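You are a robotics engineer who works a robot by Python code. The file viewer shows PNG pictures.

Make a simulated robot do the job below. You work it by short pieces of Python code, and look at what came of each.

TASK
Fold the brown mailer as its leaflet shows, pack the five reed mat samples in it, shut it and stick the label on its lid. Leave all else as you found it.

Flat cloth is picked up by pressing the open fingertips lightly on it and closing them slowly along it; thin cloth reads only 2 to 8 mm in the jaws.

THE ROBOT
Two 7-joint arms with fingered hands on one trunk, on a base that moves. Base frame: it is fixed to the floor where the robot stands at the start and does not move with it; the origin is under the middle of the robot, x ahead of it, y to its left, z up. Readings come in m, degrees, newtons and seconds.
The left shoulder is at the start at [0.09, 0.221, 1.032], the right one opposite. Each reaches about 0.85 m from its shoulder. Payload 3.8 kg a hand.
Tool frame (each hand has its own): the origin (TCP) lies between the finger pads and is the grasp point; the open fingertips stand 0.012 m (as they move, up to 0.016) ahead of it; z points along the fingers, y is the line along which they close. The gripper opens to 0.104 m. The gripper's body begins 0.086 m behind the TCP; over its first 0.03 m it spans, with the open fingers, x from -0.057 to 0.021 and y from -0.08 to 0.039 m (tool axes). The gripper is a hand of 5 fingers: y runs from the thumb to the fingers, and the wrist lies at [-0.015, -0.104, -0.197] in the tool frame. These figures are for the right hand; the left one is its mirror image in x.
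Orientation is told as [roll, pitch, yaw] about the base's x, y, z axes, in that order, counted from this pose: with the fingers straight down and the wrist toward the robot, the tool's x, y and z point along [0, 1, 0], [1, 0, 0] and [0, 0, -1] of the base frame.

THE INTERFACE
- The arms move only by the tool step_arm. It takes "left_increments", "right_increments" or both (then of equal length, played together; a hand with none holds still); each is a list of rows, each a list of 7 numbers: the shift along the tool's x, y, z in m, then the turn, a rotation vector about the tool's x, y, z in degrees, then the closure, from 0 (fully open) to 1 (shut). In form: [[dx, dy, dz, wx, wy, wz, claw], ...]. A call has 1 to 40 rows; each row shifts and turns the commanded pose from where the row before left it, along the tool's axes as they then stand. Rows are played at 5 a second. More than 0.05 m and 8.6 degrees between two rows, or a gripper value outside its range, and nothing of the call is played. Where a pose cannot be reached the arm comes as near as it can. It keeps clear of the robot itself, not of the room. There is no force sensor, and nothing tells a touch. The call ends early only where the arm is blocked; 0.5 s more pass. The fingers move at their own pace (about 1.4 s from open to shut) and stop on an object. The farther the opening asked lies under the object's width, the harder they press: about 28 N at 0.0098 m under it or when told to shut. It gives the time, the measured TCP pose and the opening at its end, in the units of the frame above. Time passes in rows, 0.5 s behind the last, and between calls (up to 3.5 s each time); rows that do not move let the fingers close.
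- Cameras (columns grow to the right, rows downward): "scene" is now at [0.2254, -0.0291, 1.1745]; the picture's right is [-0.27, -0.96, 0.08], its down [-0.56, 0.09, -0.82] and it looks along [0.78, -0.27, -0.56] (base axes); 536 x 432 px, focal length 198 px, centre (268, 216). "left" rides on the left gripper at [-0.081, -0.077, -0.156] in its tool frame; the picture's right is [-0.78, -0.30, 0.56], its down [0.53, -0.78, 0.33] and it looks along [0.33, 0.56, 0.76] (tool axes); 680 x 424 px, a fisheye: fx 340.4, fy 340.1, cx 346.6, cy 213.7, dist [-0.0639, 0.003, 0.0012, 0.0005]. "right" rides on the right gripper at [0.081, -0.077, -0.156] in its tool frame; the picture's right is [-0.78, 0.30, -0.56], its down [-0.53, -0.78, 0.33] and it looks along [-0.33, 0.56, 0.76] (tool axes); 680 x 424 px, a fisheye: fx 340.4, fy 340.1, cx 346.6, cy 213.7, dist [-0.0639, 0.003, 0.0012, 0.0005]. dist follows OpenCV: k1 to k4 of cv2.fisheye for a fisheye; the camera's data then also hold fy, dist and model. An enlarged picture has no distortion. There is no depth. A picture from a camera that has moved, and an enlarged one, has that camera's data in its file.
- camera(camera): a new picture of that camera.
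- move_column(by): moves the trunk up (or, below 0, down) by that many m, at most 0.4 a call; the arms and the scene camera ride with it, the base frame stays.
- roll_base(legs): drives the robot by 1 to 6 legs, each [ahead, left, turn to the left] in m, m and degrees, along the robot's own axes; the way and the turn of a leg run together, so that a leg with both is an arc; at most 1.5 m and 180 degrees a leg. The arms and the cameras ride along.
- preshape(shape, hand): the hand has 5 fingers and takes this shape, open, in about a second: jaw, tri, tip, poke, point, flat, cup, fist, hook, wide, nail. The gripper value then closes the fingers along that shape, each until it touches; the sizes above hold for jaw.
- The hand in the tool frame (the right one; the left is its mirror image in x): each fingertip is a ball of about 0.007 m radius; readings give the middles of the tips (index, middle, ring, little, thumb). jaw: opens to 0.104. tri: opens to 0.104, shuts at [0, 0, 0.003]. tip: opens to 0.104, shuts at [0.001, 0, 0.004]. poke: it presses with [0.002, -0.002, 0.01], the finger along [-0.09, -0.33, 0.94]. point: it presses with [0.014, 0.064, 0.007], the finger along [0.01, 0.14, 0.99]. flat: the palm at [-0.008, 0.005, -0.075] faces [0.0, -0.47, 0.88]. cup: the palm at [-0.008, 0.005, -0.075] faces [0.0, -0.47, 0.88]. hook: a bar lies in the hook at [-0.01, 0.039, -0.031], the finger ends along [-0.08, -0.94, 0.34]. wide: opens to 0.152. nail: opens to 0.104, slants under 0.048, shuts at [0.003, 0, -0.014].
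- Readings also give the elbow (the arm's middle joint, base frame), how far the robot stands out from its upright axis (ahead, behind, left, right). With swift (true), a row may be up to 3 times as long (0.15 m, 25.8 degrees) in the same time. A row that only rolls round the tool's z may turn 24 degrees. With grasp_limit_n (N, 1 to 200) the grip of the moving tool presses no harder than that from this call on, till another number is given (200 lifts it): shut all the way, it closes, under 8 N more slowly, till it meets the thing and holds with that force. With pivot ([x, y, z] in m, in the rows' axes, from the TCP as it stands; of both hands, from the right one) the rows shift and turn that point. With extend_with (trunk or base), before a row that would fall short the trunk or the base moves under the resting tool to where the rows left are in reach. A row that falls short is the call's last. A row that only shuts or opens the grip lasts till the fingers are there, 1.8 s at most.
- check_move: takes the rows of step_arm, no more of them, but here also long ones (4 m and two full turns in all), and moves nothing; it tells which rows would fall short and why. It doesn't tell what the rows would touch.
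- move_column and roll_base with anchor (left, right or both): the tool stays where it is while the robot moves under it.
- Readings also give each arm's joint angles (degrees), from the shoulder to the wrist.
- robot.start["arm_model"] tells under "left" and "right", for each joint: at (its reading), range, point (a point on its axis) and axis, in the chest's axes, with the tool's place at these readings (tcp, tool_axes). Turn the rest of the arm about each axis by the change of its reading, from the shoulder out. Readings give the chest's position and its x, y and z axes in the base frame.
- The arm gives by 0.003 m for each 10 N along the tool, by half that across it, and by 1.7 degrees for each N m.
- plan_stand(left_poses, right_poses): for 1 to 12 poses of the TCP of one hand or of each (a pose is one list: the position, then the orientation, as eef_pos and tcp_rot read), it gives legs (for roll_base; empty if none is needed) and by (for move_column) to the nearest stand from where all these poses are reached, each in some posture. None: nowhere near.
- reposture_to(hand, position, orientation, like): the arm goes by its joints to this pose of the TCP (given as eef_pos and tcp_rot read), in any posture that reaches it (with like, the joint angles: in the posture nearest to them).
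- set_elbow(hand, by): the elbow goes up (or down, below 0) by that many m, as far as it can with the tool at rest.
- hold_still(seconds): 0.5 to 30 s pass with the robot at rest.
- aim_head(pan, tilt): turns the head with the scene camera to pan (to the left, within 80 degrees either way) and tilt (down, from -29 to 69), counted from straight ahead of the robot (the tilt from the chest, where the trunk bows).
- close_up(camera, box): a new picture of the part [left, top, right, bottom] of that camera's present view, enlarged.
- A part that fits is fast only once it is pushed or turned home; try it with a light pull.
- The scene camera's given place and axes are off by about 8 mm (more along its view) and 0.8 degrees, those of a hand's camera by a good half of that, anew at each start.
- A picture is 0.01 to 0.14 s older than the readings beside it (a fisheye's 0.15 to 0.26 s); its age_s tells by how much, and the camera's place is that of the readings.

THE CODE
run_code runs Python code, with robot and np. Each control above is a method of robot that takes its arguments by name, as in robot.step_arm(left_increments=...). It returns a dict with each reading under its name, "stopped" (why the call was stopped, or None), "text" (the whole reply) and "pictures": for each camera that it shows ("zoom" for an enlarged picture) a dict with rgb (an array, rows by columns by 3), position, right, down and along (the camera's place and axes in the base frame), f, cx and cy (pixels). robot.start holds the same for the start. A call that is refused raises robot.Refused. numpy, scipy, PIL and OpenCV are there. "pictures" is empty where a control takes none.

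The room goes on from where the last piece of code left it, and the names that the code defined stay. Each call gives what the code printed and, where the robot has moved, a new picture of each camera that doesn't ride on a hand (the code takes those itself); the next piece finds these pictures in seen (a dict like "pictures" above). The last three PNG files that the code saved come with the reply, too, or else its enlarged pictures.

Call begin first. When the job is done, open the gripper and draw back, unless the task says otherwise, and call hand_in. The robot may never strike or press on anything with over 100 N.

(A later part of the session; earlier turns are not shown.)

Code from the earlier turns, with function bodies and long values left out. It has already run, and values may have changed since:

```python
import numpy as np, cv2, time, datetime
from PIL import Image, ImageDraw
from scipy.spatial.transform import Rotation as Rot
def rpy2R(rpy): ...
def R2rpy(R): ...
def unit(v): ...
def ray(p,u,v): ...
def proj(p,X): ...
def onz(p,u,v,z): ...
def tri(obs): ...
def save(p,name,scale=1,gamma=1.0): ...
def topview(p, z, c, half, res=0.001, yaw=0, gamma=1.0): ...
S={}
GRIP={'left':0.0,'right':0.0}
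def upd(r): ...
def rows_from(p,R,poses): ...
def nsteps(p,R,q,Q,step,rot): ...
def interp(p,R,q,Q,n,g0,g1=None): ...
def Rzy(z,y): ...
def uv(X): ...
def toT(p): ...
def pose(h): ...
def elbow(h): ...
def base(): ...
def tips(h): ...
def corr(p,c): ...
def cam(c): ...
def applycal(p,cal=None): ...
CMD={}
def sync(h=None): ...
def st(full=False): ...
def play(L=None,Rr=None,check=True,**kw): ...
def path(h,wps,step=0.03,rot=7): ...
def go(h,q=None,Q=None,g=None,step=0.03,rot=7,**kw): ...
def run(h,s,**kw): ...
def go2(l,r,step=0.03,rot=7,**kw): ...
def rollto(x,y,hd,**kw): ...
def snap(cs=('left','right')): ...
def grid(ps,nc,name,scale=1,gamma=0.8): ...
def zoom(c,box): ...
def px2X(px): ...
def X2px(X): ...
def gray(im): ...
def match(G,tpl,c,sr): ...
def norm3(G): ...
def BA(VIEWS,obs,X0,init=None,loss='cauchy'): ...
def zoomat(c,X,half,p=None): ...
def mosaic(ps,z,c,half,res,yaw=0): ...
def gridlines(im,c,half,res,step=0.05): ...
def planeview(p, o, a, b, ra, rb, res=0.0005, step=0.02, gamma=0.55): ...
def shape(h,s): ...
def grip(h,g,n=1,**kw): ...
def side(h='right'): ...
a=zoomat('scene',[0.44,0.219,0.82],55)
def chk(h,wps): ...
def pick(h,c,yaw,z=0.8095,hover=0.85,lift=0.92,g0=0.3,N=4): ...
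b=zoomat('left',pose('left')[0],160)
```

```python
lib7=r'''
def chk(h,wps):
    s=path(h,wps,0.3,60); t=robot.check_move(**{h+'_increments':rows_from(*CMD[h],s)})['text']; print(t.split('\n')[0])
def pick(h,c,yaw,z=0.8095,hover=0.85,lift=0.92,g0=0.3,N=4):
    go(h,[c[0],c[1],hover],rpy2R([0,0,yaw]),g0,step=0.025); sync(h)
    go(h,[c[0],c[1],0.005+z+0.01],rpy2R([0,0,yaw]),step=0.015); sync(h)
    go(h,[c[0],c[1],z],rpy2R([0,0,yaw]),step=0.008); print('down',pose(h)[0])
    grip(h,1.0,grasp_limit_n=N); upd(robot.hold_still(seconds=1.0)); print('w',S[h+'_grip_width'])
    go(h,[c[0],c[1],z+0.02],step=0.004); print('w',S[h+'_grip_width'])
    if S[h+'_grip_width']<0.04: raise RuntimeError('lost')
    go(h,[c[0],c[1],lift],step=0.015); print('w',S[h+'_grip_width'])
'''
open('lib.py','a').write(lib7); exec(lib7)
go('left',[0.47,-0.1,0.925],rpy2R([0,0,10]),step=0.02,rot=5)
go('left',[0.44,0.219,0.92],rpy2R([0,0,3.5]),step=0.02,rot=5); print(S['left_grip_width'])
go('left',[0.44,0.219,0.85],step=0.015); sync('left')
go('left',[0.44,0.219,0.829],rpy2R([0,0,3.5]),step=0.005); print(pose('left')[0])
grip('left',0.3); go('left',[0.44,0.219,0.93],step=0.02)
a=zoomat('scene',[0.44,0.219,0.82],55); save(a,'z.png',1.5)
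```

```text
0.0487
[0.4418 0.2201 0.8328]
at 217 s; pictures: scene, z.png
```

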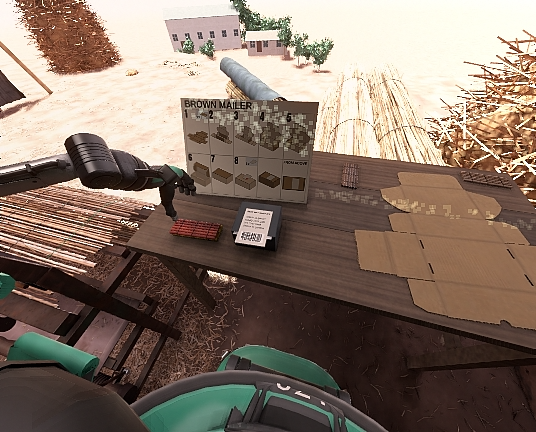

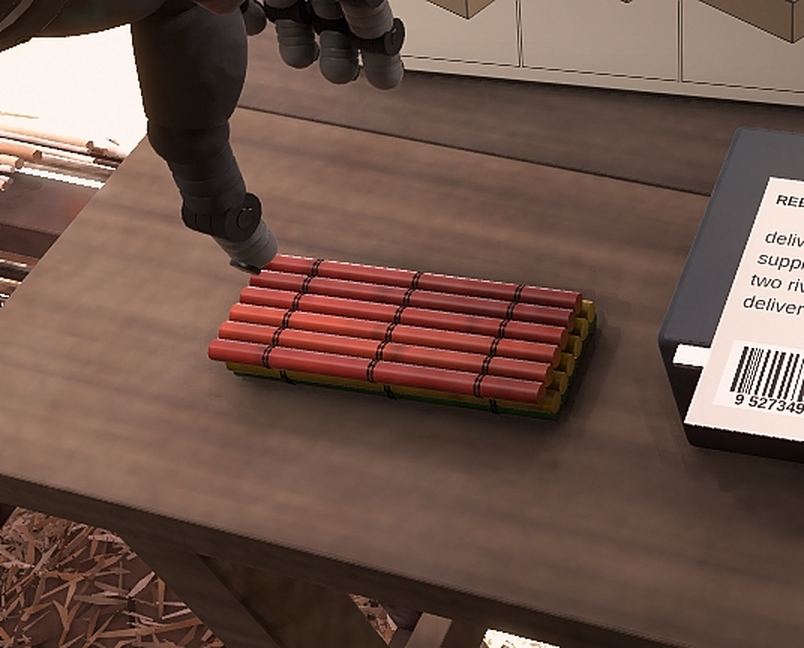

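```python
sync()
go('left',[0.46,0.10,1.0],rpy2R([0,-10,-30]))
go('right',[0.48,-0.50,1.0],rpy2R([0,0,50]))
go('right',[0.45,-0.40,0.95],rpy2R([15,10,100])); upd(robot.hold_still(seconds=0.5))
Ra=cam('right')
go('right',[0.30,-0.42,0.95],rpy2R([25,10,100])); upd(robot.hold_still(seconds=0.5))
Rb=cam('right'); st()
grid([Ra,Rb],1,'z.png',1.4,0.6)
```

```text
left: p=[0.4643 0.0997 1.0007] rpy=[ -0.4 -10.1 -30.2] w=0.0739 jaw elb=[0.104 0.401 1.17 ] q=[83.6, 89.6, -75.0, 136.4, 74.9, -46.5, 22.9] err=[ 4.3 -0.3  0.7]mm 0.5deg
right: p=[ 0.2973 -0.4178  0.9538] rpy=[ 25.3  10.2 100.1] w=0.0964 jaw elb=[ 0.115 -0.624  1.155] q=[39.3, 87.2, -36.4, 120.9, 120.2, -96.0, -55.6] err=[-2.7  2.2  3.8]mm 0.4deg
base [ 0.0331 -0.1136 -0.2   ] chest [ 0.0358 -0.1124  1.1721] t 228.8
at 229 s; pictures: scene, z.png
```

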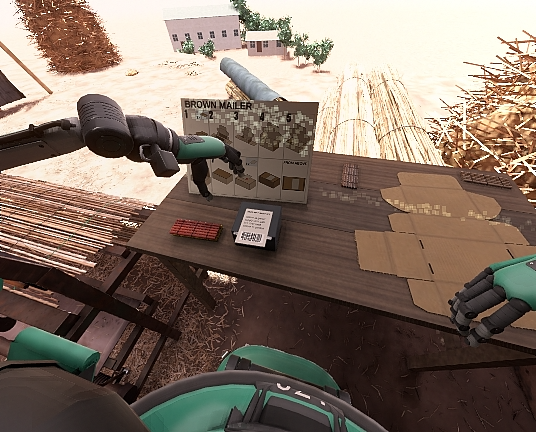

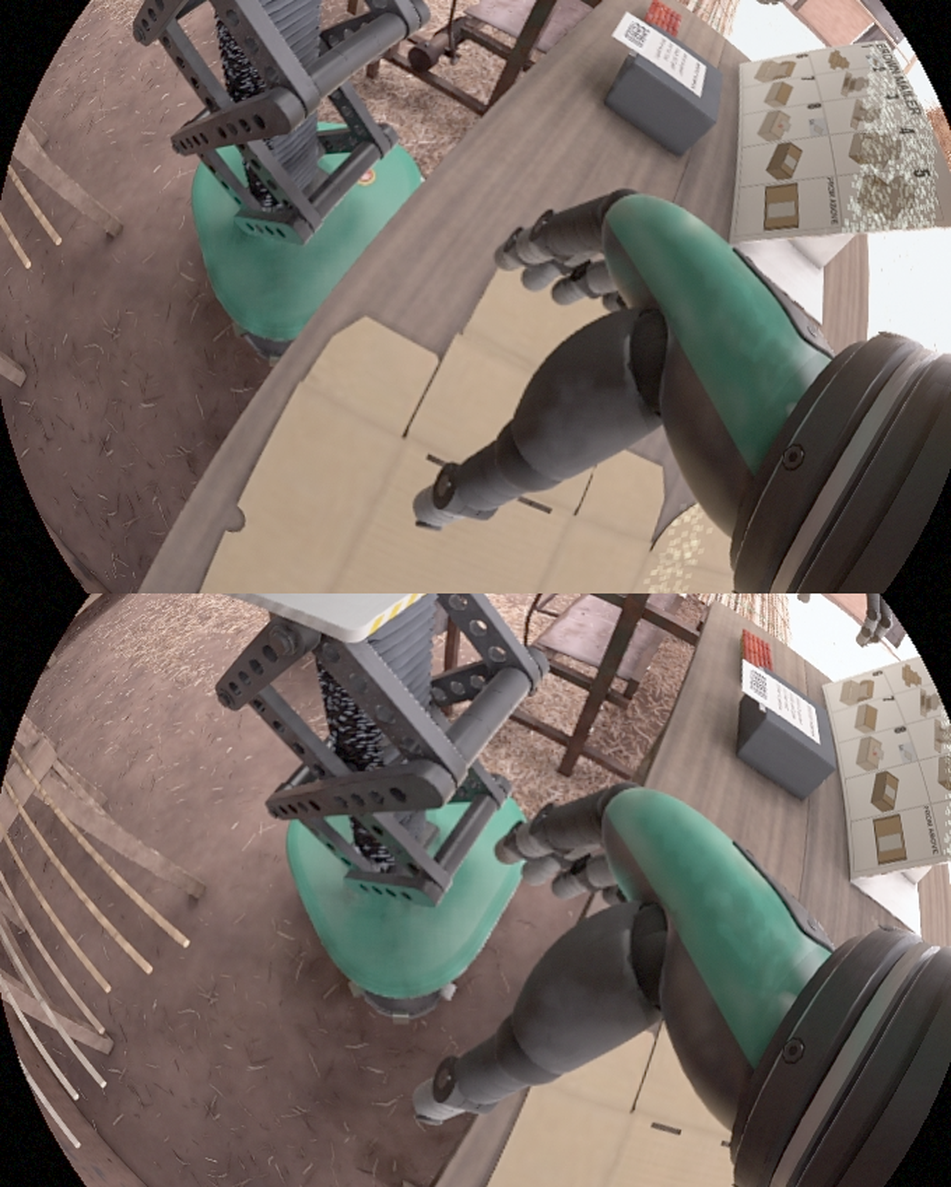

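```python
def T2(a,b): 
    X,e=tri([(Ra,a[0]/1.4,a[1]/1.4),(Rb,b[0]/1.4,(b[1]-593.6)/1.4)]); return X,X-[*base()[:2],0],e
print('front joint',T2((305,100),(450,785)))
print('front joint L',T2((425,15),(545,660)))
print('rear joint',T2((176,145),(268,808)))
print('upper rear',T2((135,22),(220,690)))
print('low front',T2((303,240),(440,900)))
print('rod',T2((58,243),(187,943)),T2((28,266),(150,970)))
print('wheel',T2((272,360),(402,1020)))
print('trestle foot',T2((117,235),(200,895)))
print('base outline @0.25',[onz(Rb,u/1.4,(v-593.6)/1.4,0.2)-[*base()[:2],0] for u,v in[(287,840),(320,940),(400,995),(480,945),(525,850)]])
print('chair foot',onz(Rb,567/1.4,(775-593.6)/1.4,0))
```

```text
front joint (array([ 0.1775, -0.2208,  0.7544]), array([ 0.1444, -0.1072,  0.7544]), [0.0064, 0.0064])
front joint L (array([0.1712, 0.0165, 0.7454]), array([0.1381, 0.1301, 0.7454]), [0.0049, 0.0049])
rear joint (array([-0.2245, -0.2189,  0.3785]), array([-0.2576, -0.1053,  0.3785]), [0.0009, 0.0009])
upper rear (array([-0.1458, -0.2486,  0.7671]), array([-0.1788, -0.135 ,  0.7671]), [0.0023, 0.0023])
low front (array([ 0.185 , -0.2443,  0.4824]), array([ 0.1519, -0.1307,  0.4824]), [0.003, 0.003])
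rod (array([ 0.0439, -0.4983,  0.7401]), array([ 0.0108, -0.3847,  0.7401]), [0.0008, 0.0008]) (array([ 0.0214, -0.5455,  0.7392]), array([-0.0117, -0.4319,  0.7392]), [0.0, 0.0])
wheel (array([ 0.2038, -0.4025,  0.2492]), array([ 0.1707, -0.2889,  0.2492]), [0.0011, 0.0011])
trestle foot (array([-0.5615, -0.4179, -0.1001]), array([-0.5946, -0.3043, -0.1001]), [0.0008, 0.0008])
base outline @0.25 [array([-0.2782, -0.0899,  0.2   ]), array([-0.0673, -0.2377,  0.2   ]), array([ 0.1361, -0.2451,  0.2   ]), array([ 0.2219, -0.0715,  0.2   ]), array([0.2017, 0.1742, 0.2   ])]
chair foot [0.2152 0.4824 0.    ]
at 229 s; pictures: none, as the robot has not moved
```

```python
lib8=r'''
def Tm(R=None,p=None):
    M=np.eye(4)
    if R is not None: M[:3,:3]=R
    if p is not None: M[:3,3]=p
    return M
def hinge(pt,ax,deg):
    R=Rot.from_rotvec(np.radians(deg)*np.array(ax,float)).as_matrix(); pt=np.array(pt,float); return Tm(R,pt-R@pt)
def mir(P): return [(x,-y) for x,y in P]
HX=0.0695; HY=0.117
_ear=[(0.073,0.113),(0.073,0.173),(0.077,0.177),(0.134,0.177),(0.147,0.152),(0.150,0.113)]
_wing=[(0.154,0.104),(0.157,0.120),(0.167,0.140),(0.186,0.160),(0.211,0.178),(0.253,0.178),(0.279,0.104)]
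_side=[(-0.0705,0.117),(-0.0705,0.199),(0.0705,0.199),(0.0705,0.117)]
_top=[(-0.066,0.199),(-0.066,0.206),(0.066,0.206),(0.066,0.199)]
_inn=[(-0.066,0.206),(-0.063,0.286),(-0.049,0.286),(-0.048,0.289),(-0.024,0.289),(-0.023,0.286),(0.023,0.286),(0.024,0.289),(0.048,0.289),(0.049,0.286),(0.063,0.286),(0.066,0.206)]
# name: parent, hinge point, axis, polygon
PAN={'base':(None,None,None,[(-HX,-HY),(-HX,HY),(HX,HY),(HX,-HY)]),
 'f':('base',(-HX,0),(0,1,0),[(-HX,-0.113),(-HX,0.113),(-0.1515,0.113),(-0.1515,0.01),(-0.141,0),(-0.1515,-0.01),(-0.1515,-0.113)]),
 'b':('base',(HX,0),(0,-1,0),[(HX,-0.113),(HX,0.113),(0.152,0.113),(0.152,-0.113)]),
 'lid':('b',(0.152,0),(0,-1,0),[(0.152,-0.104),(0.152,0.104),(0.2855,0.104),(0.2855,-0.104)]),
 'tuck':('lid',(0.2855,0),(0,-1,0),[(0.2855,-0.0995),(0.2855,0.0995),(0.342,0.0995),(0.356,0.093),(0.363,0.078),(0.363,-0.078),(0.356,-0.093),(0.342,-0.0995)]),
 'wl':('lid',(0,0.104),(1,0,0),_wing),'wr':('lid',(0,-0.104),(-1,0,0),mir(_wing)),
 'ebl':('b',(0,0.113),(1,0,0),_ear),'ebr':('b',(0,-0.113),(-1,0,0),mir(_ear)),
 'efl':('f',(0,0.113),(1,0,0),[(-x,y) for x,y in _ear]),'efr':('f',(0,-0.113),(-1,0,0),[(-x,-y) for x,y in _ear]),
 'sl':('base',(0,HY),(1,0,0),_side),'sr':('base',(0,-HY),(-1,0,0),mir(_side)),
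 'tl':('sl',(0,0.199),(1,0,0),_top),'tr':('sr',(0,-0.199),(-1,0,0),mir(_top)),
 'il':('tl',(0,0.206),(1,0,0),_inn),'ir':('tr',(0,-0.206),(-1,0,0),mir(_inn))}
ZM=0.8015   # mid-plane of the board
def boxT(B):
    T={'base':Tm(Rot.from_euler('xyz',[B.get('roll',0),B.get('pitch',0),B['yaw']],degrees=True).as_matrix(),[B['x'],B['y'],B.get('z',ZM)])}
    for k,(par,pt,ax,P) in PAN.items():
        if par: T[k]=T[par]@hinge([*pt,0],ax,B.get(k,0))
    return T
def bp(B,k,x,y,z=0.0,**ov):
    return (boxT({**B,**ov})[k]@np.array([x,y,z,1]))[:3]
def bd(B,k,v,**ov): return boxT({**B,**ov})[k][:3,:3]@np.array(v,float)
def polys(B,z=0.0):
    T=boxT(B); return {k:(np.array([[x,y,z,1] for x,y in PAN[k][3]])@T[k].T)[:,:3] for k in PAN}
def dense(P,ds=0.005):
    out=[]
    for a,b in zip(P,np.roll(P,-1,0)):
        n=max(1,int(np.linalg.norm(b-a)/ds)); out+= [a+(b-a)*i/n for i in range(n)]
    return np.array(out)
def overlay(p,B,scale=1.5,gamma=0.8,pts=(),only=None,alpha=170):
    a=(255*(np.asarray(p['rgb'])/255.)**gamma).astype(np.uint8)
    im=Image.fromarray(a); im=im.resize((int(im.width*scale),int(im.height*scale)),Image.LANCZOS); dr=ImageDraw.Draw(im,'RGBA')
    if B:
      for k,P in polys(B).items():
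        if only and k not in only: continue
        D=dense(P); 
        if ((D-p['position'])@p['along']).min()<0.01: continue
        uv=(proj(p,D)+0.5)*scale-0.5; dr.line([tuple(x) for x in np.vstack([uv,uv[:1]])],fill=(0,255,255,alpha),width=1)
    for X in pts:
        u,v=(proj(p,X)+0.5)*scale-0.5; dr.ellipse([u-3,v-3,u+3,v+3],outline=(255,0,0,255))
    return np.array(im)
# ---- hand model (right hand, tool frame, mm)
def _fing(x0,pip,dip,tip): 
    return [((x0,30,-78),(tip[0]*.5+x0*.5,*pip),9),((tip[0]*.5+x0*.5,*pip),(tip[0],*dip),8),((tip[0],*dip),tip,7.5)]
def _curl(x0,x1): return [((x0,30,-78),(x0,30,-32),9),((x0,30,-32),(x1,5,-32),8),((x1,5,-32),(x1,-8,-55),7.5)]
def handcaps(shape,g):
    C=[((-15,-104,-197),(-15,-104,-197),55),((-15,-85,-160),(-15,-62,-135),37),((81,-77,-156),(95,-100,-188),28),((81,-90,-175),(0,-85,-160),10)]
    for x in(-44,-18,8): C.append(((x,-45,-112),(x,28,-80),14))
    li=lambda a,b:tuple(np.array(a)*(1-g)+np.array(b)*g)
    if shape in('jaw','tri','tip','nail','wide'):
        ex=25 if shape=='wide' else 0
        o=lambda y,z,k=1:(y+ex*k,z-ex*0.5*k)
        xi,xm={'jaw':(6,-11),'wide':(6,-11),'tri':(9,-9)}.get(shape,(1,0))
        C+=_fing(11,li(o(47,-35,.6),(18,-33)),li(o(54,-12,.9),(9,-8)),(xi,*li(o(59,3),(6,4))))
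        if shape in('jaw','tri','wide'): C+=_fing(-9,li(o(63,-40,.5),(33,-30)),li(o(64,-12,.9),(16,-5)),(xm,*li(o(59,4),(6,4))))
        else: C+=_curl(-9,-9)
        if shape in('jaw','wide'):
            C+=_fing(-28,li(o(58,-40,.5),(28,-33)),li(o(61,-14,.9),(14,-9)),(-28,*li(o(60,0),(6,0))))
            C+=_fing(-46,li(o(50,-52,.5),(22,-45)),li(o(55,-32,.9),(12,-22)),(-43,*li(o(57,-19),(8,-12))))
        else: C+=_curl(-28,-25)+_curl(-46,-37)
        m=(0,*li((-41-ex*.5,-52),(-28,-51))); i=(0,*li((-54-ex,-16-ex*.4),(-14,-14))); t=(0,*li((-60-ex,3-ex*.5),(-7,3)))
        C+=[((3,-25,-88),m,14),(m,i,9.5),(i,t,7.5)]
    elif shape in('point','poke','fist'):
        if shape=='point':
            C+=_fing(11,(57,-41),(65,-14),(14.5,64,0)); C+=[((3,-22,-88),(15,-2,-52),14),((15,-2,-52),(19,16,-33),9.5),((19,16,-33),(19,34,-27),7.5)]
        else:
            C+=_fing(11,(16,-33),(10,-9),(1.5,6,5)) if shape=='poke' else _curl(11,8)
            C+=[((3,-25,-88),(3,-38,-50),14),((3,-38,-50),(12,-13,-25),9.5),((12,-13,-25),(12,1,-38),7.5)]
        C+=_curl(-9,-9)+_curl(-28,-25)+_curl(-46,-37)
    elif shape=='flat':
        C+=_fing(11,(68,-52),(85,-32),(10,93,-21))+_fing(-9,(72,-50),(91,-26),(-10,100,-13))+_fing(-28,(68,-52),(85,-31),(-32,94,-19))+_fing(-46,(55,-58),(63,-40),(-55,66,-28))
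        C+=[((3,-22,-88),(28,5,-68),14),((28,5,-68),(40,36,-55),9.5),((40,36,-55),(43,56,-46),7.5)]
    return C
def handpts(h,p,R,shape=None,g=None):
    shape=shape or S[h+'_shape']; g=GRIP[h] if g is None else g
    P=[];r=[];idx=[]
    for j,(a,b,rad) in enumerate(handcaps(shape,g)):
        a=np.array(a,float);b=np.array(b,float); n=max(1,int(np.linalg.norm(b-a)/6))
        for t in np.linspace(0,1,n+1): P.append(a+(b-a)*t); r.append(rad); idx.append(j)
    P=np.array(P)/1000
    if h=='left': P[:,0]*=-1
    return p+P@R.T,np.array(r)/1000,P
def dist_poly(X,T,poly):
    L=(X-T[:3,3])@T[:3,:3]; P=np.array(poly); q=L[:,:2]
    a=P; b=np.roll(P,-1,0); ab=b-a
    t=np.clip(((q[:,None]-a)*ab).sum(2)/(ab*ab).sum(1),0,1); d=np.linalg.norm(q[:,None]-a-t[...,None]*ab,axis=2).min(1)
    cond=((a[:,1]>q[:,None,1])!=(b[:,1]>q[:,None,1]))&(q[:,None,0]<(ab[:,0])*(q[:,None,1]-a[:,1])/(ab[:,1]+1e-15)+a[:,0])
    d[cond.sum(1)%2==1]=0
    return np.hypot(d,L[:,2])
def clear(h,p,R,B,shape=None,g=None,thr=0.008):
    X,r,P=handpts(h,p,R,shape,g); T=boxT(B); out={}
    for k in PAN:
        d=dist_poly(X,T[k],PAN[k][3])-r-0.001; i=d.argmin()
        if d[i]<thr: out[k]=(round(d[i]*1000),tuple(int(v) for v in np.round(P[i]*1000)))
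    def boxd(lo,hi):
        e=np.maximum(np.maximum(np.array(lo)-X,X-np.array(hi)),0); return np.linalg.norm(e,axis=1)-r
    for k,lo,hi in[('table',(0.337,-0.775,0.77),(0.948,0.405,0.8005)),('disp',(0.42,-0.03,0.8),(0.56,0.11,0.875)),('leaflet',(0.60,-0.085,0.8),(0.8,0.34,1.06)),('rods',(-1,-0.9,0.72),(0.07,-0.49,0.76))]:
        d=boxd(lo,hi); i=d.argmin()
        if d[i]<thr: out[k]=(round(d[i]*1000),tuple(int(v) for v in np.round(P[i]*1000)))
    return out
def handdist(l,r):
    A,ra,_=handpts('left',*l); Bq,rb,_=handpts('right',*r)
    return (np.linalg.norm(A[:,None]-Bq[None],axis=2)-ra[:,None]-rb[None]).min()
'''
open('lib.py','a').write(lib8); exec(lib8)
BX=dict(x=0.5295+0.0015*np.cos(np.radians(6.4))*-1+0.0015,y=-0.5307,yaw=6.35)
go('right',[0.42,-0.45,1.0],rpy2R([0,0,50]))
go('right',[0.50,-0.45,1.03],rpy2R([0,-10,15]))
go('left',[0.48,0.02,1.0],rpy2R([0,-10,-20]))
rollto(0.04,-0.26,0)
upd(robot.aim_head(pan=-15,tilt=45)); st()
z=zoomat('scene',[0.58,-0.53,0.8],110); save(overlay(z,BX,2),'z.png')
```

```text
left: p=[ 0.4897 -0.1304  1.0022] rpy=[ -0.1 -10.2 -20.3] w=0.0739 jaw elb=[0.211 0.219 1.147] q=[83.3, 68.9, -74.1, 136.8, 52.8, -64.3, 53.5] err=[ 0.1 -0.3  0. ]mm 0.0deg
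right: p=[ 0.5081 -0.6004  1.0295] rpy=[ 0.1 -9.9 15. ] w=0.0964 jaw elb=[ 0.078 -0.767  1.254] q=[30.8, 108.9, -25.3, 124.7, 90.6, -34.6, 18.6] err=[ 0.1 -0.3 -0.2]mm 0.0deg
base [ 0.0399 -0.2614  0.1   ] chest [ 0.0423 -0.2623  1.1731] t 240.1
at 241 s; pictures: scene, z.png
```

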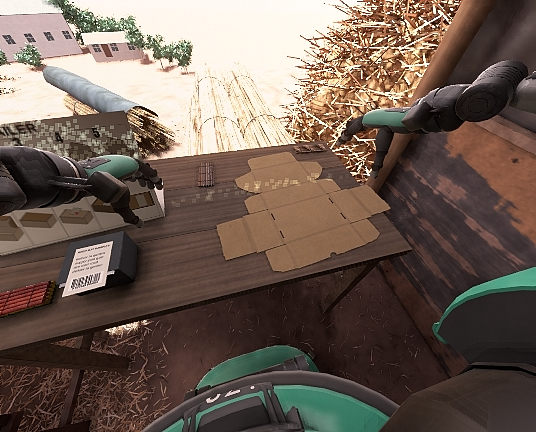

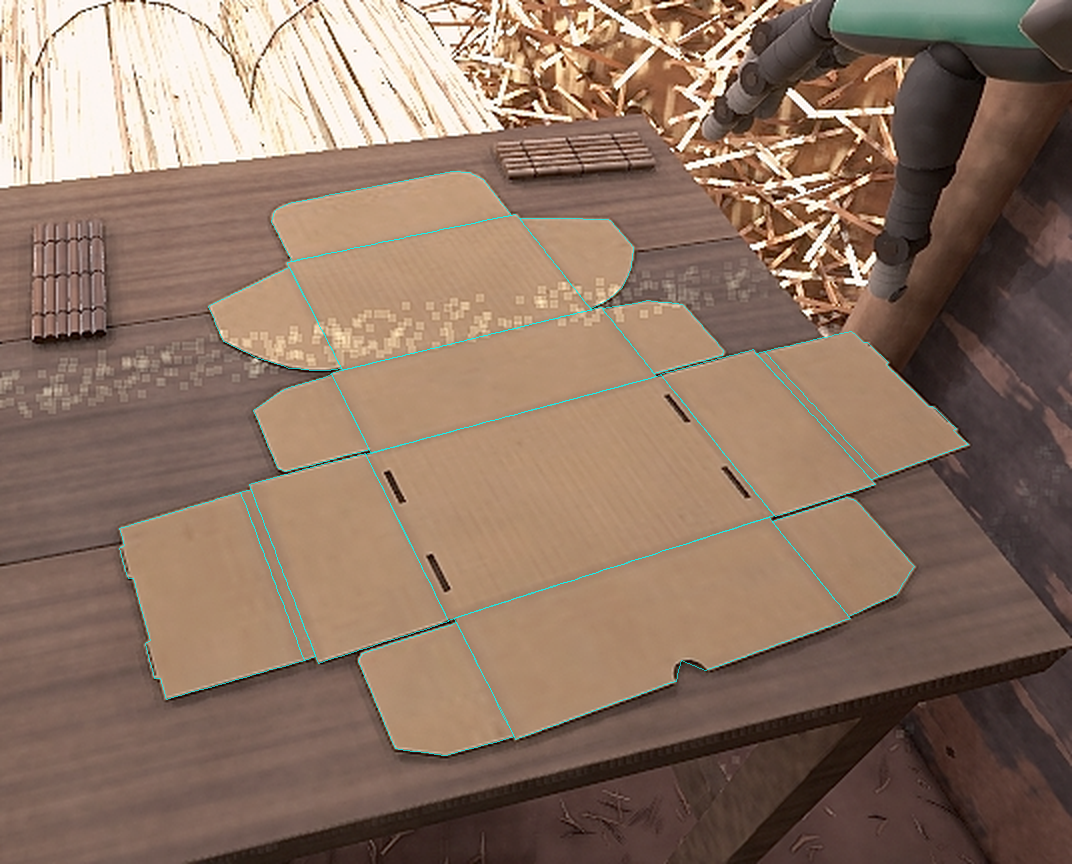

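```python
def touch(h,xy,Q,zc,press=0.002,hover=0.03):
    # zc: TCP height at which the tips just touch
    go(h,[xy[0],xy[1],zc+hover],Q); sync(h)
    go(h,[xy[0],xy[1],zc+0.006],Q,step=0.012); sync(h)
    go(h,[xy[0],xy[1],zc-press],Q,step=0.004); print('touch',pose(h)[0],'cmd z',zc-press)
grip('right',0.0,grasp_limit_n=200)
p0=bp(BX,'base',0.02,0)
go('right',[p0[0],p0[1],0.92],rpy2R([0,0,80])); st()
touch('right',p0,rpy2R([0,0,90+BX['yaw']]),0.814,0.0025); print(tips('right'))
go('right',[0.49,-0.52,CMD['right'][0][2]],rpy2R([0,0,92]),step=0.01,rot=2); st()
z=zoomat('scene',[0.55,-0.5,0.8],130); save(overlay(z,dict(x=0.47,y=-0.5207,yaw=2),2),'z.png')
```

```text
left: p=[ 0.49   -0.1303  1.0021] rpy=[ -0.1 -10.2 -20.3] w=0.0739 jaw elb=[0.211 0.219 1.147] q=[83.3, 68.9, -74.1, 136.8, 52.8, -64.3, 53.5] err=[ 0.3 -0.2 -0.1]mm 0.0deg
right: p=[ 0.5503 -0.5263  0.9209] rpy=[-0.1 -0.  80. ] w=0.0964 jaw elb=[ 0.23  -0.706  1.047] q=[50.3, 52.5, -32.4, 87.7, 94.5, -85.9, -59.1] err=[0.9 2.2 0.9]mm 0.1deg
base [ 0.0399 -0.2614  0.1   ] chest [ 0.0427 -0.262   1.1731] t 245.5
touch [ 0.5494 -0.5283  0.8133] cmd z 0.8115
[[ 0.5385 -0.4714  0.8102]
 [ 0.5542 -0.4687  0.8117]
 [ 0.5714 -0.4656  0.8136]
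 [ 0.5863 -0.4667  0.8331]
 [ 0.5562 -0.5873  0.8113]]
left: p=[ 0.4894 -0.1303  1.0023] rpy=[ -0.1 -10.2 -20.3] w=0.0739 jaw elb=[0.211 0.219 1.147] q=[83.3, 68.9, -74.1, 136.8, 52.8, -64.3, 53.5] err=[-0.2 -0.2  0.1]mm 0.0deg
right: p=[ 0.4907 -0.5203  0.8147] rpy=[-0.2 -0.1 91.8] w=0.0969 jaw elb=[ 0.191 -0.717  1.024] q=[35.7, 55.3, -34.3, 91.6, 95.8, -79.3, -74.9] err=[ 0.7 -0.3  3.2]mm 0.3deg
base [ 0.0399 -0.2613  0.1   ] chest [ 0.042  -0.2622  1.1732] t 250.6
at 251 s; pictures: scene, z.png
```

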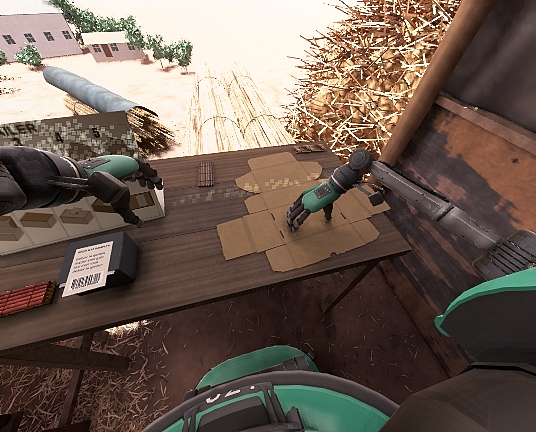

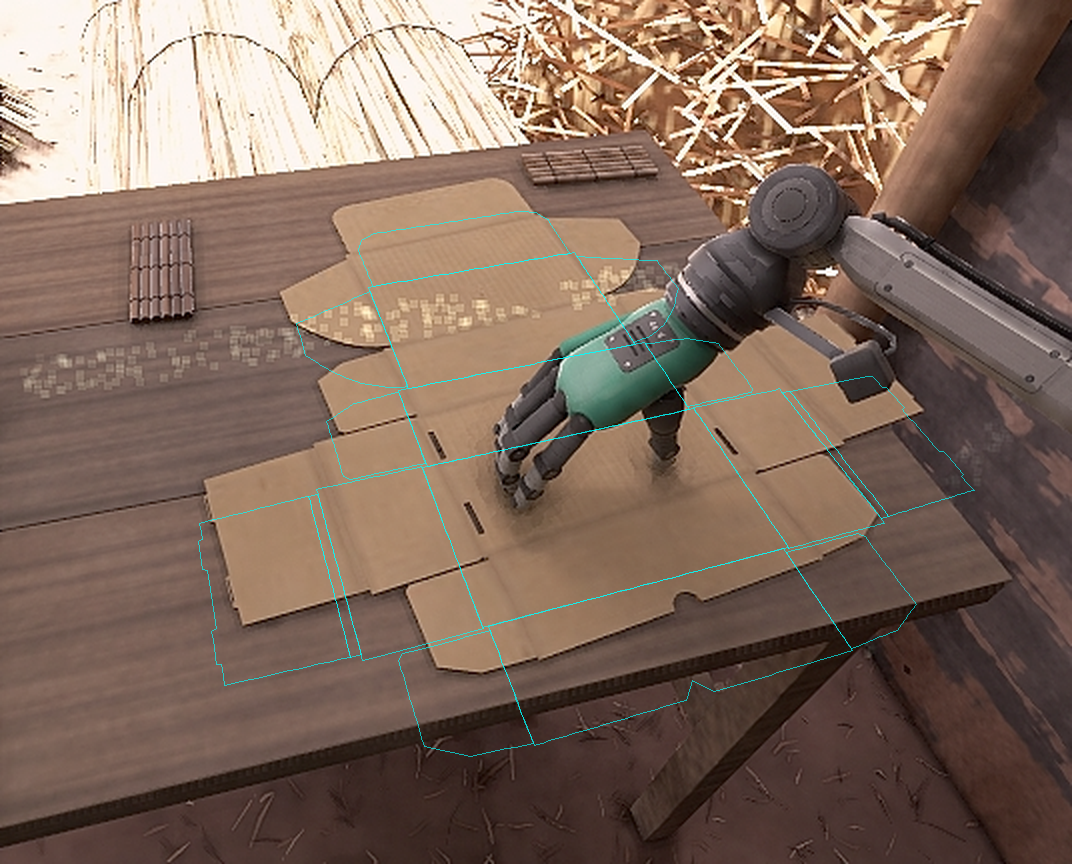

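```python
go('right',[0.49,-0.52,0.83])
p0=bp(BX,'base',0.02,0)
touch('right',p0,rpy2R([0,0,90+BX['yaw']]),0.8135,0.003); print(tips('right')[:,2])
for z in[0.809,0.807]:
    go('right',[p0[0],p0[1],z]); print(z,pose('right')[0],np.round(R2rpy(pose('right')[1]),1),tips('right')[:,2])
go('right',[0.52,-0.525,CMD['right'][0][2]],rpy2R([0,0,94]),step=0.005,rot=2); st()
z=zoomat('scene',[0.55,-0.5,0.8],130); save(overlay(z,dict(x=0.50,y=-0.5264,yaw=4),2),'z.png')
```

```text
touch [ 0.5488 -0.529   0.8154] cmd z 0.8105
[0.8121 0.8126 0.8156 0.8352 0.8128]
0.809 [ 0.5493 -0.529   0.8153] [-0.3 -0.4 96.7] [0.8122 0.8118 0.8158 0.8353 0.8125]
0.807 [ 0.5495 -0.529   0.815 ] [-0.3 -0.9 96.7] [0.8124 0.812  0.816  0.8355 0.8117]
left: p=[ 0.4911 -0.1301  1.0034] rpy=[ -0.1 -10.3 -20.3] w=0.0739 jaw elb=[0.211 0.219 1.147] q=[83.3, 68.9, -74.1, 136.8, 52.8, -64.3, 53.5] err=[1.4 0.  1.2]mm 0.1deg
right: p=[ 0.5226 -0.5236  0.8123] rpy=[-0.8 -1.  93.8] w=0.1016 jaw elb=[ 0.219 -0.693  1.014] q=[41.4, 49.1, -34.8, 81.6, 93.9, -83.7, -80.3] err=[2.6 1.4 5.3]mm 1.3deg
base [ 0.0399 -0.2613  0.1   ] chest [ 0.0428 -0.2618  1.1742] t 259.4
at 259 s; pictures: scene, z.png
```

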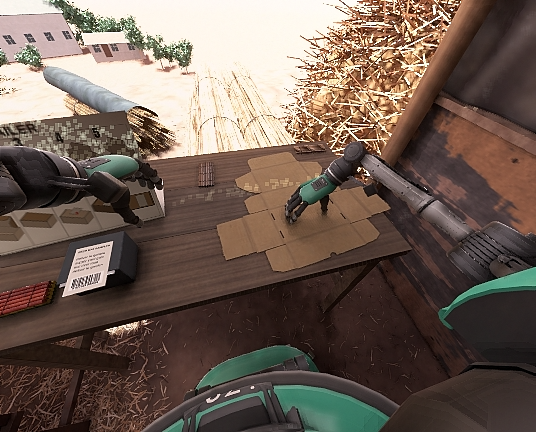

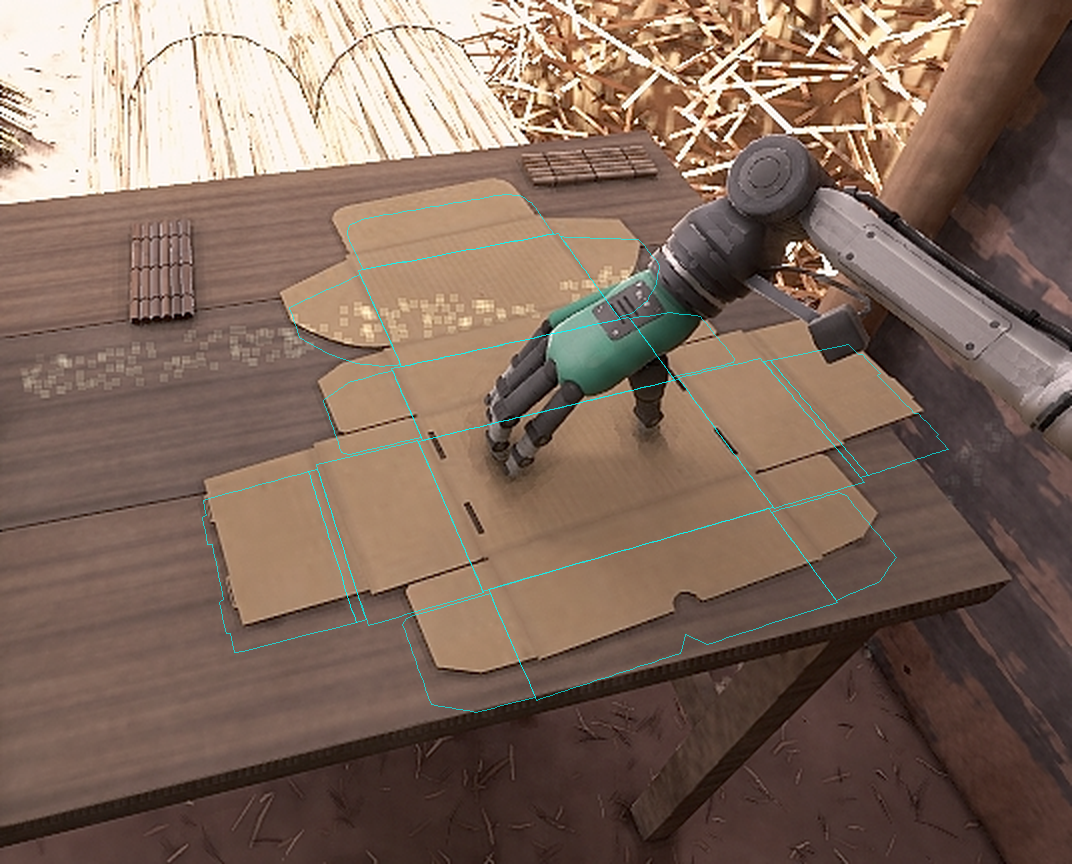

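```python
go('right',[0.52,-0.525,0.85],step=0.01); sync('right')
shape('right','wide'); print(S['right_fingertips'])
T=np.array(S['right_fingertips']); zt=T[[0,1,4],2]
p0=bp(BX,'base',0.015,0)
zc=0.8025+0.008+zt.max()
touch('right',p0,rpy2R([0,0,90+BX['yaw']]),zc,0.003); print(tips('right'))
go('right',[0.515,-0.525,CMD['right'][0][2]],rpy2R([0,0,94]),step=0.005,rot=2); st(); print(tips('right'))
z=zoomat('scene',[0.55,-0.5,0.8],130); save(overlay(z,dict(x=0.50,y=-0.5264,yaw=4),2),'z.png')
```

```text
[[0.0063, 0.0808, -0.0136], [-0.0106, 0.0795, -0.01], [-0.0273, 0.0815, -0.0155], [-0.045, 0.0749, -0.0329], [0.0009, -0.0825, -0.0141]]
touch [ 0.5464 -0.5286  0.7963] cmd z 0.7975
[[ 0.5314 -0.4479  0.8117]
 [ 0.548  -0.4448  0.8097]
 [ 0.565  -0.4418  0.8137]
 [ 0.5836 -0.4466  0.8343]
 [ 0.5554 -0.6125  0.8109]]
left: p=[ 0.4913 -0.1303  1.0033] rpy=[ -0.1 -10.2 -20.2] w=0.0739 jaw elb=[0.214 0.218 1.147] q=[83.2, 68.9, -74.2, 136.8, 52.7, -64.2, 53.6] err=[ 1.6 -0.2  1.1]mm 0.1deg
right: p=[ 0.518  -0.5243  0.7969] rpy=[ 0.   0.  93.8] w=0.1521 wide elb=[ 0.214 -0.692  1.013] q=[40.6, 48.8, -36.2, 80.9, 92.9, -82.7, -80.8] err=[ 3.   0.7 -0.6]mm 0.2deg
base [ 0.0399 -0.2614  0.1   ] chest [ 0.042  -0.2633  1.174 ] t 266.4
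[[ 0.5066 -0.4429  0.812 ]
 [ 0.5233 -0.4406  0.81  ]
 [ 0.5405 -0.4383  0.814 ]
 [ 0.5589 -0.4439  0.8345]
 [ 0.5234 -0.6085  0.8118]]
at 266 s; pictures: scene, z.png
```

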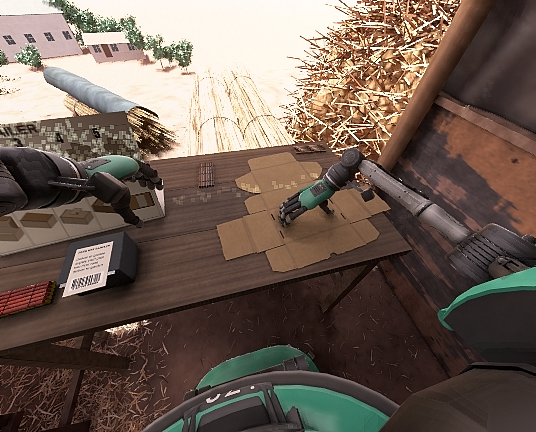

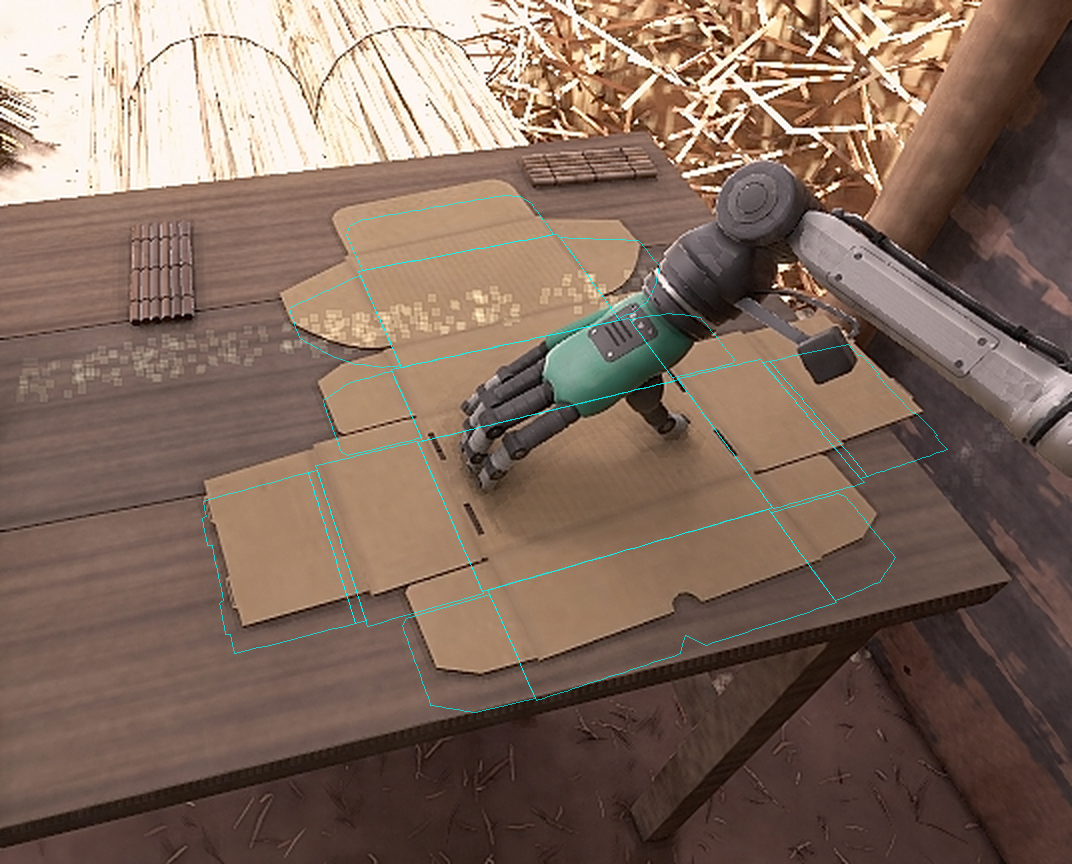

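```python
for z in[0.795,0.793,0.791]:
    go('right',[0.515,-0.525,z]); print(z,pose('right')[0],np.round(R2rpy(pose('right')[1]),1),tips('right')[:,2],S['right_grip_width'])
go('right',[0.485,-0.525,CMD['right'][0][2]],rpy2R([0,0,92]),step=0.005,rot=2); st(); print(tips('right'))
z=zoomat('scene',[0.55,-0.5,0.8],130); save(overlay(z,dict(x=0.50,y=-0.5307,yaw=4.35),2),'z.png')
```

```text
0.795 [ 0.5187 -0.5253  0.7955] [-0.2 -0.3 93.8] [0.811  0.8101 0.8131 0.8337 0.81  ] 0.1521
0.793 [ 0.5196 -0.5253  0.7957] [-0.1 -0.5 93.8] [0.8115 0.8104 0.8136 0.8341 0.8108] 0.1521
0.791 [ 0.5194 -0.5251  0.7955] [-0.4 -0.8 93.8] [0.8117 0.8106 0.814  0.8345 0.8101] 0.1521
left: p=[ 0.491  -0.1298  1.0033] rpy=[ -0.1 -10.2 -20.3] w=0.0739 jaw elb=[0.212 0.221 1.148] q=[83.2, 68.9, -74.2, 136.8, 52.7, -64.2, 53.6] err=[1.4 0.3 1.1]mm 0.0deg
right: p=[ 0.4893 -0.5241  0.795 ] rpy=[-0.3 -0.7 91.6] w=0.1521 wide elb=[ 0.188 -0.711  1.016] q=[33.4, 54.1, -33.4, 89.4, 95.0, -78.2, -77.8] err=[4.3 0.9 4. ]mm 0.9deg
base [ 0.0399 -0.2613  0.1   ] chest [ 0.0414 -0.2626  1.1745] t 269.9
[[ 0.481  -0.4426  0.8111]
 [ 0.4974 -0.4399  0.81  ]
 [ 0.515  -0.4392  0.8133]
 [ 0.5331 -0.4458  0.8338]
 [ 0.4907 -0.6076  0.8097]]
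at 270 s; pictures: scene, z.png
```

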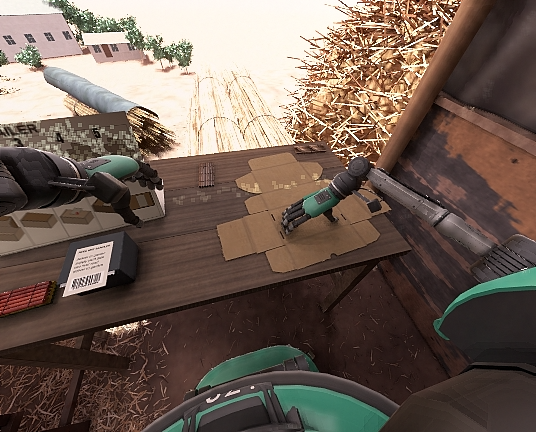

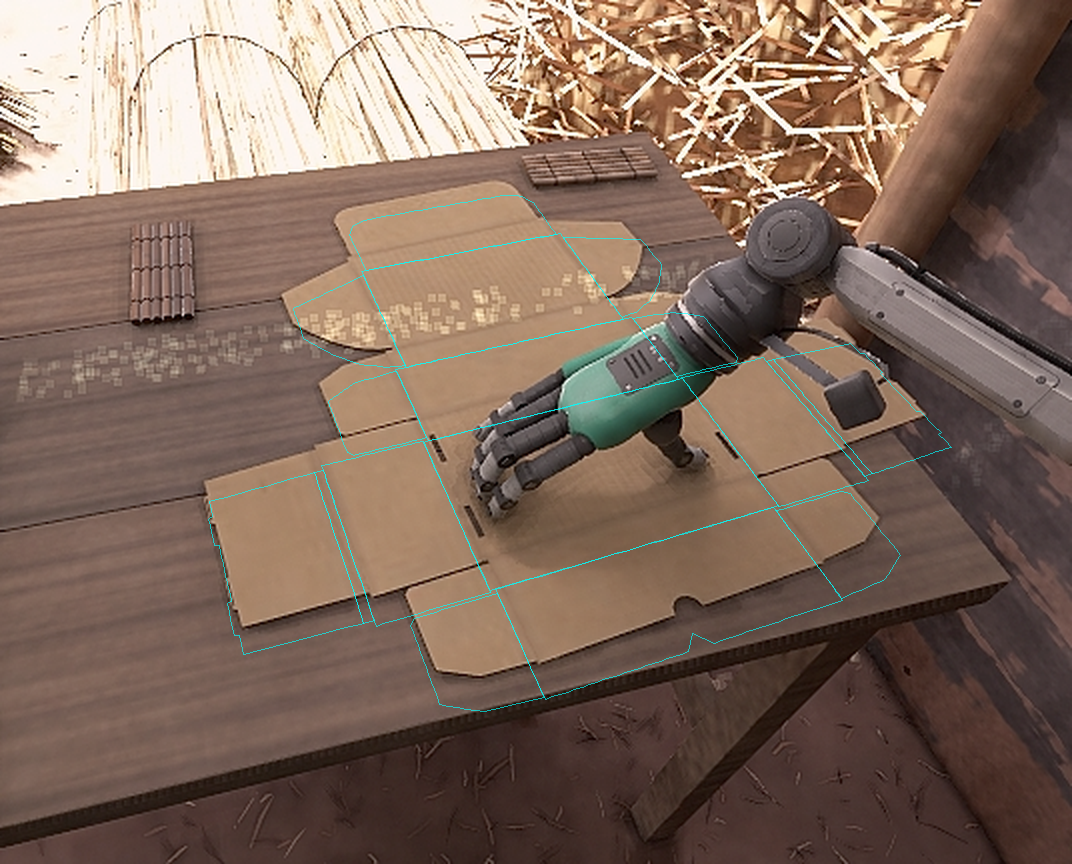

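```python
go('right',[0.50,-0.525,0.83],step=0.01)
sync('left')
shape('left','nail'); grip('left',0.6)
upd(robot.aim_head(pan=0,tilt=40))
sp=cam('scene')['position']
pp=np.array([0.50,-0.26,1.0]); xx=-unit(sp-pp)
zz=unit(np.cross([0,1,0],xx)); zz=zz if zz[2]<0 else -zz
Q=np.stack([xx,np.cross(zz,xx),zz],1)
print(R2rpy(Q))
go('left',pp,Q); st()
p,R=pose('left'); z=zoomat('scene',p-0.02*R[:,2],45)
a=planeview(z,p,R[:,1],R[:,2],(-0.07,0.07),(-0.08,0.02),res=0.00015,step=0.01)
print(S['left_fingertips'])
grip('left',0.9)
p,R=pose('left'); z=zoomat('scene',p-0.02*R[:,2],45)
b=planeview(z,p,R[:,1],R[:,2],(-0.07,0.07),(-0.08,0.02),res=0.00015,step=0.01)
print(S['left_fingertips'])
grid([a,b],2,'z.png',0.85,1)
```

```text
[-43.1826   0.503  -89.464 ]
left: p=[ 0.4984 -0.2629  0.9968] rpy=[-43.2   0.4 -89.7] w=0.042 nail elb=[0.364 0.015 1.111] q=[83.1, 16.7, -70.2, 56.9, 124.7, -97.5, -30.8] err=[-1.6 -2.9 -3.2]mm 0.3deg
right: p=[ 0.5024 -0.5263  0.8289] rpy=[-0.   0.2 91.9] w=0.1515 wide elb=[ 0.202 -0.71   1.027] q=[39.0, 54.3, -34.6, 89.3, 95.7, -82.0, -74.8] err=[ 2.4 -1.3 -1.1]mm 0.2deg
base [ 0.0399 -0.2614  0.1   ] chest [ 0.0432 -0.2628  1.1736] t 278.3
[[-0.0012, 0.0286, -0.0147], [0.009, -0.0027, -0.0475], [0.0254, -0.0081, -0.0547], [0.0368, -0.0079, -0.0623], [-0.0014, -0.0289, -0.0155]]
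[[-0.0029, 0.0116, -0.0143], [0.0088, -0.0048, -0.0487], [0.0245, -0.0067, -0.0556], [0.0368, -0.0079, -0.0623], [-0.0032, -0.013, -0.0163]]
at 280 s; pictures: scene, z.png
```

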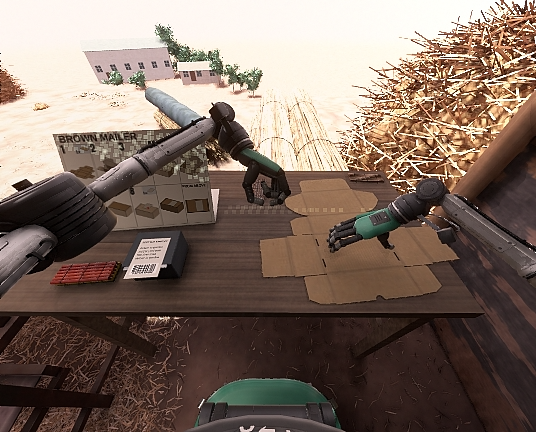

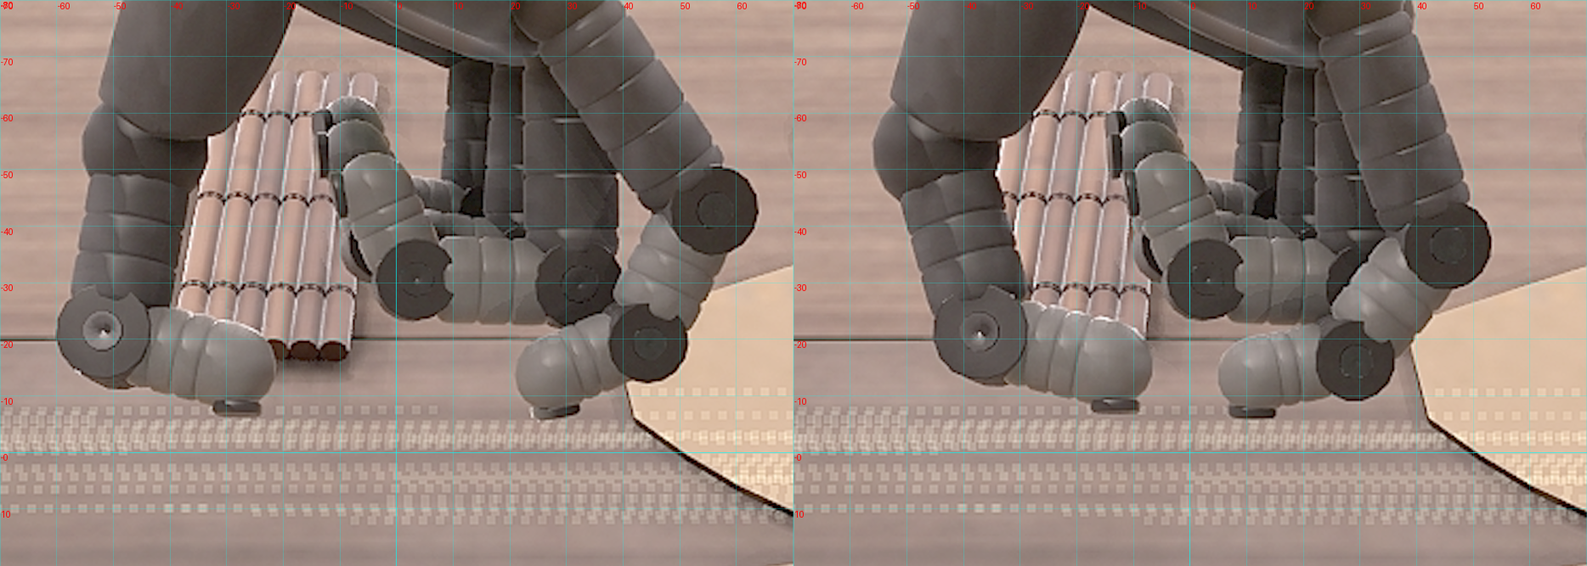

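```python
lib9=r'''
def edgefit(ps,B,keys,panels=None,rng=8,iters=3,ds=0.004,skip=None,verbose=True,zoff=0.0012):
    """refine box parameters by matching model outlines to image edges (ps: list of pictures)"""
    from scipy.optimize import least_squares
    from scipy.ndimage import map_coordinates
    B=dict(B)
    for it in range(iters):
        data=[]
        for p in ps:
            G=cv2.GaussianBlur(np.asarray(p['rgb']).astype(np.float32),(0,0),0.8)
            T=boxT(B)
            for k in (panels or PAN):
                P=np.array(PAN[k][3]); hp,ax=PAN[k][1],PAN[k][2]
                for a,b in zip(P,np.roll(P,-1,0)):
                    if skip and skip(k,a,b): continue
                    L=np.linalg.norm(b-a)
                    if L<0.012: continue
                    t=np.linspace(0.003,L-0.003,max(2,int(L/ds)))/L
                    q=a+(b-a)*t[:,None]; 
                    sg=np.sign((p['position']-T[k][:3,3])@T[k][:3,2])
                    Lq=np.c_[q,np.full(len(q),zoff*sg),np.ones(len(q))]
                    X=(Lq@T[k].T)[:,:3]; d3=T[k][:3,:2]@((b-a)/L)
                    if ((X-p['position'])@p['along']).min()<0.02: continue
                    u=proj(p,X); d=proj(p,X+d3*0.001)-u; d/=np.linalg.norm(d,axis=1,keepdims=True)+1e-9; n=np.c_[-d[:,1],d[:,0]]
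                    r=max(2,rng/(1.6**it)); s=np.arange(-r,r+0.01,0.5)
                    U=u[:,None]+s[None,:,None]*n[:,None]
                    ok=(U[...,0].min(1)>1)&(U[...,1].min(1)>1)&(U[...,0].max(1)<G.shape[1]-2)&(U[...,1].max(1)<G.shape[0]-2)
                    V=np.stack([map_coordinates(G[...,c],[U[...,1],U[...,0]],order=1) for c in range(3)],-1)
                    g=np.linalg.norm(V[:,2:]-V[:,:-2],axis=2); j=g.argmax(1); gm=g.max(1); ok&=gm>14
                    if ok.any(): data.append((p,k,Lq[ok],(u+s[j+1][:,None]*n)[ok],n[ok]))
        sc=np.array([0.001 if k in'xyz' else 0.5 for k in keys])
        x0=np.array([B.get(k,ZM if k=='z' else 0) for k in keys],float)
        def f(x):
            T=boxT({**B,**dict(zip(keys,x0+x*sc))})
            return np.concatenate([((proj(p,(Lq@T[k].T)[:,:3])-u)*n).sum(1) for p,k,Lq,u,n in data]+[x*0.05])
        s=least_squares(f,np.zeros(len(keys)),loss='cauchy',f_scale=1.0,diff_step=None)
        B.update({k:float(v) for k,v in zip(keys,x0+s.x*sc)})
    if verbose: print('fit',{k:round(B[k],4 if k in'xyz' else 1) for k in keys},'inl',round(float((np.abs(s.fun)<1.5).mean()),2),len(s.fun))
    return B
def touch(h,xy,Q,zc,press=0.002,hover=0.03):
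    go(h,[xy[0],xy[1],zc+hover],Q); sync(h)
    go(h,[xy[0],xy[1],zc+0.006],Q,step=0.012); sync(h)
    go(h,[xy[0],xy[1],zc-press],Q,step=0.004); print('touch',pose(h)[0],'cmd z',round(zc-press,4))
'''
open('lib.py','a').write(lib9); exec(lib9)
go('left',[0.42,-0.30,0.93],rpy2R([0,0,-30]),0.55)
upd(robot.aim_head(pan=-20,tilt=48))
z=zoomat('scene',[0.53,-0.5,0.8],120)
BX=edgefit([z],BX,['x','y','yaw'],['f','efl','efr','il','ir','wl','ebl'])
sync('right')
touch('right',bp(BX,'base',0.025,0),rpy2R([0,0,90+BX['yaw']]),0.7957,0.005)
Ql=Rot.from_euler('z',BX['yaw'],degrees=True).as_matrix()@rpy2R([0,-4.5,0])
nail=np.array([-0.001,-0.0265,-0.0065])
e=bp(BX,'f',-0.1515,0.06); fx=bd(BX,'base',[1,0,0])
def nailpose(d,z): 
    X=e+fx*d; X[2]=z; return X-Ql@nail
print(handdist((nailpose(0,0.8),Ql),pose('right')))
go('left',nailpose(-0.008,0.84),Ql); sync('left')
go('left',nailpose(-0.008,0.808),Ql,step=0.01); sync('left')
go('left',nailpose(-0.008,0.7985),Ql,step=0.004); st(); print(tips('left')[[0,4]],e)
a=zoomat('left',e,60); b=zoomat('scene',e,45); grid([a,b],2,'z.png',1.2)
```

```text
fit {'x': 0.5264, 'y': -0.5303, 'yaw': 6.0} inl 0.81 369
touch [ 0.5519 -0.5275  0.7931] cmd z 0.7907
0.09497305030597579
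left: p=[ 0.3887 -0.482   0.7963] rpy=[-0.1 -4.8  5.9] w=0.0443 nail elb=[ 0.289 -0.152  0.993] q=[56.6, -16.1, -93.7, 81.1, 9.5, -100.3, 99.1] err=[0.5 1.4 2.2]mm 0.3deg
right: p=[ 0.5523 -0.5267  0.7947] rpy=[-0.5 -0.9 95.9] w=0.1519 wide elb=[ 0.252 -0.668  1.012] q=[47.9, 42.6, -38.2, 68.6, 91.7, -86.3, -87.3] err=[1. 1. 4.]mm 1.0deg
base [ 0.0399 -0.2614  0.1   ] chest [ 0.0415 -0.2626  1.1738] t 291.8
[[ 0.4172 -0.4799  0.8131]
 [ 0.3571 -0.4855  0.808 ]] [ 0.3695 -0.4864  0.8015]
at 292 s; pictures: scene, z.png
```

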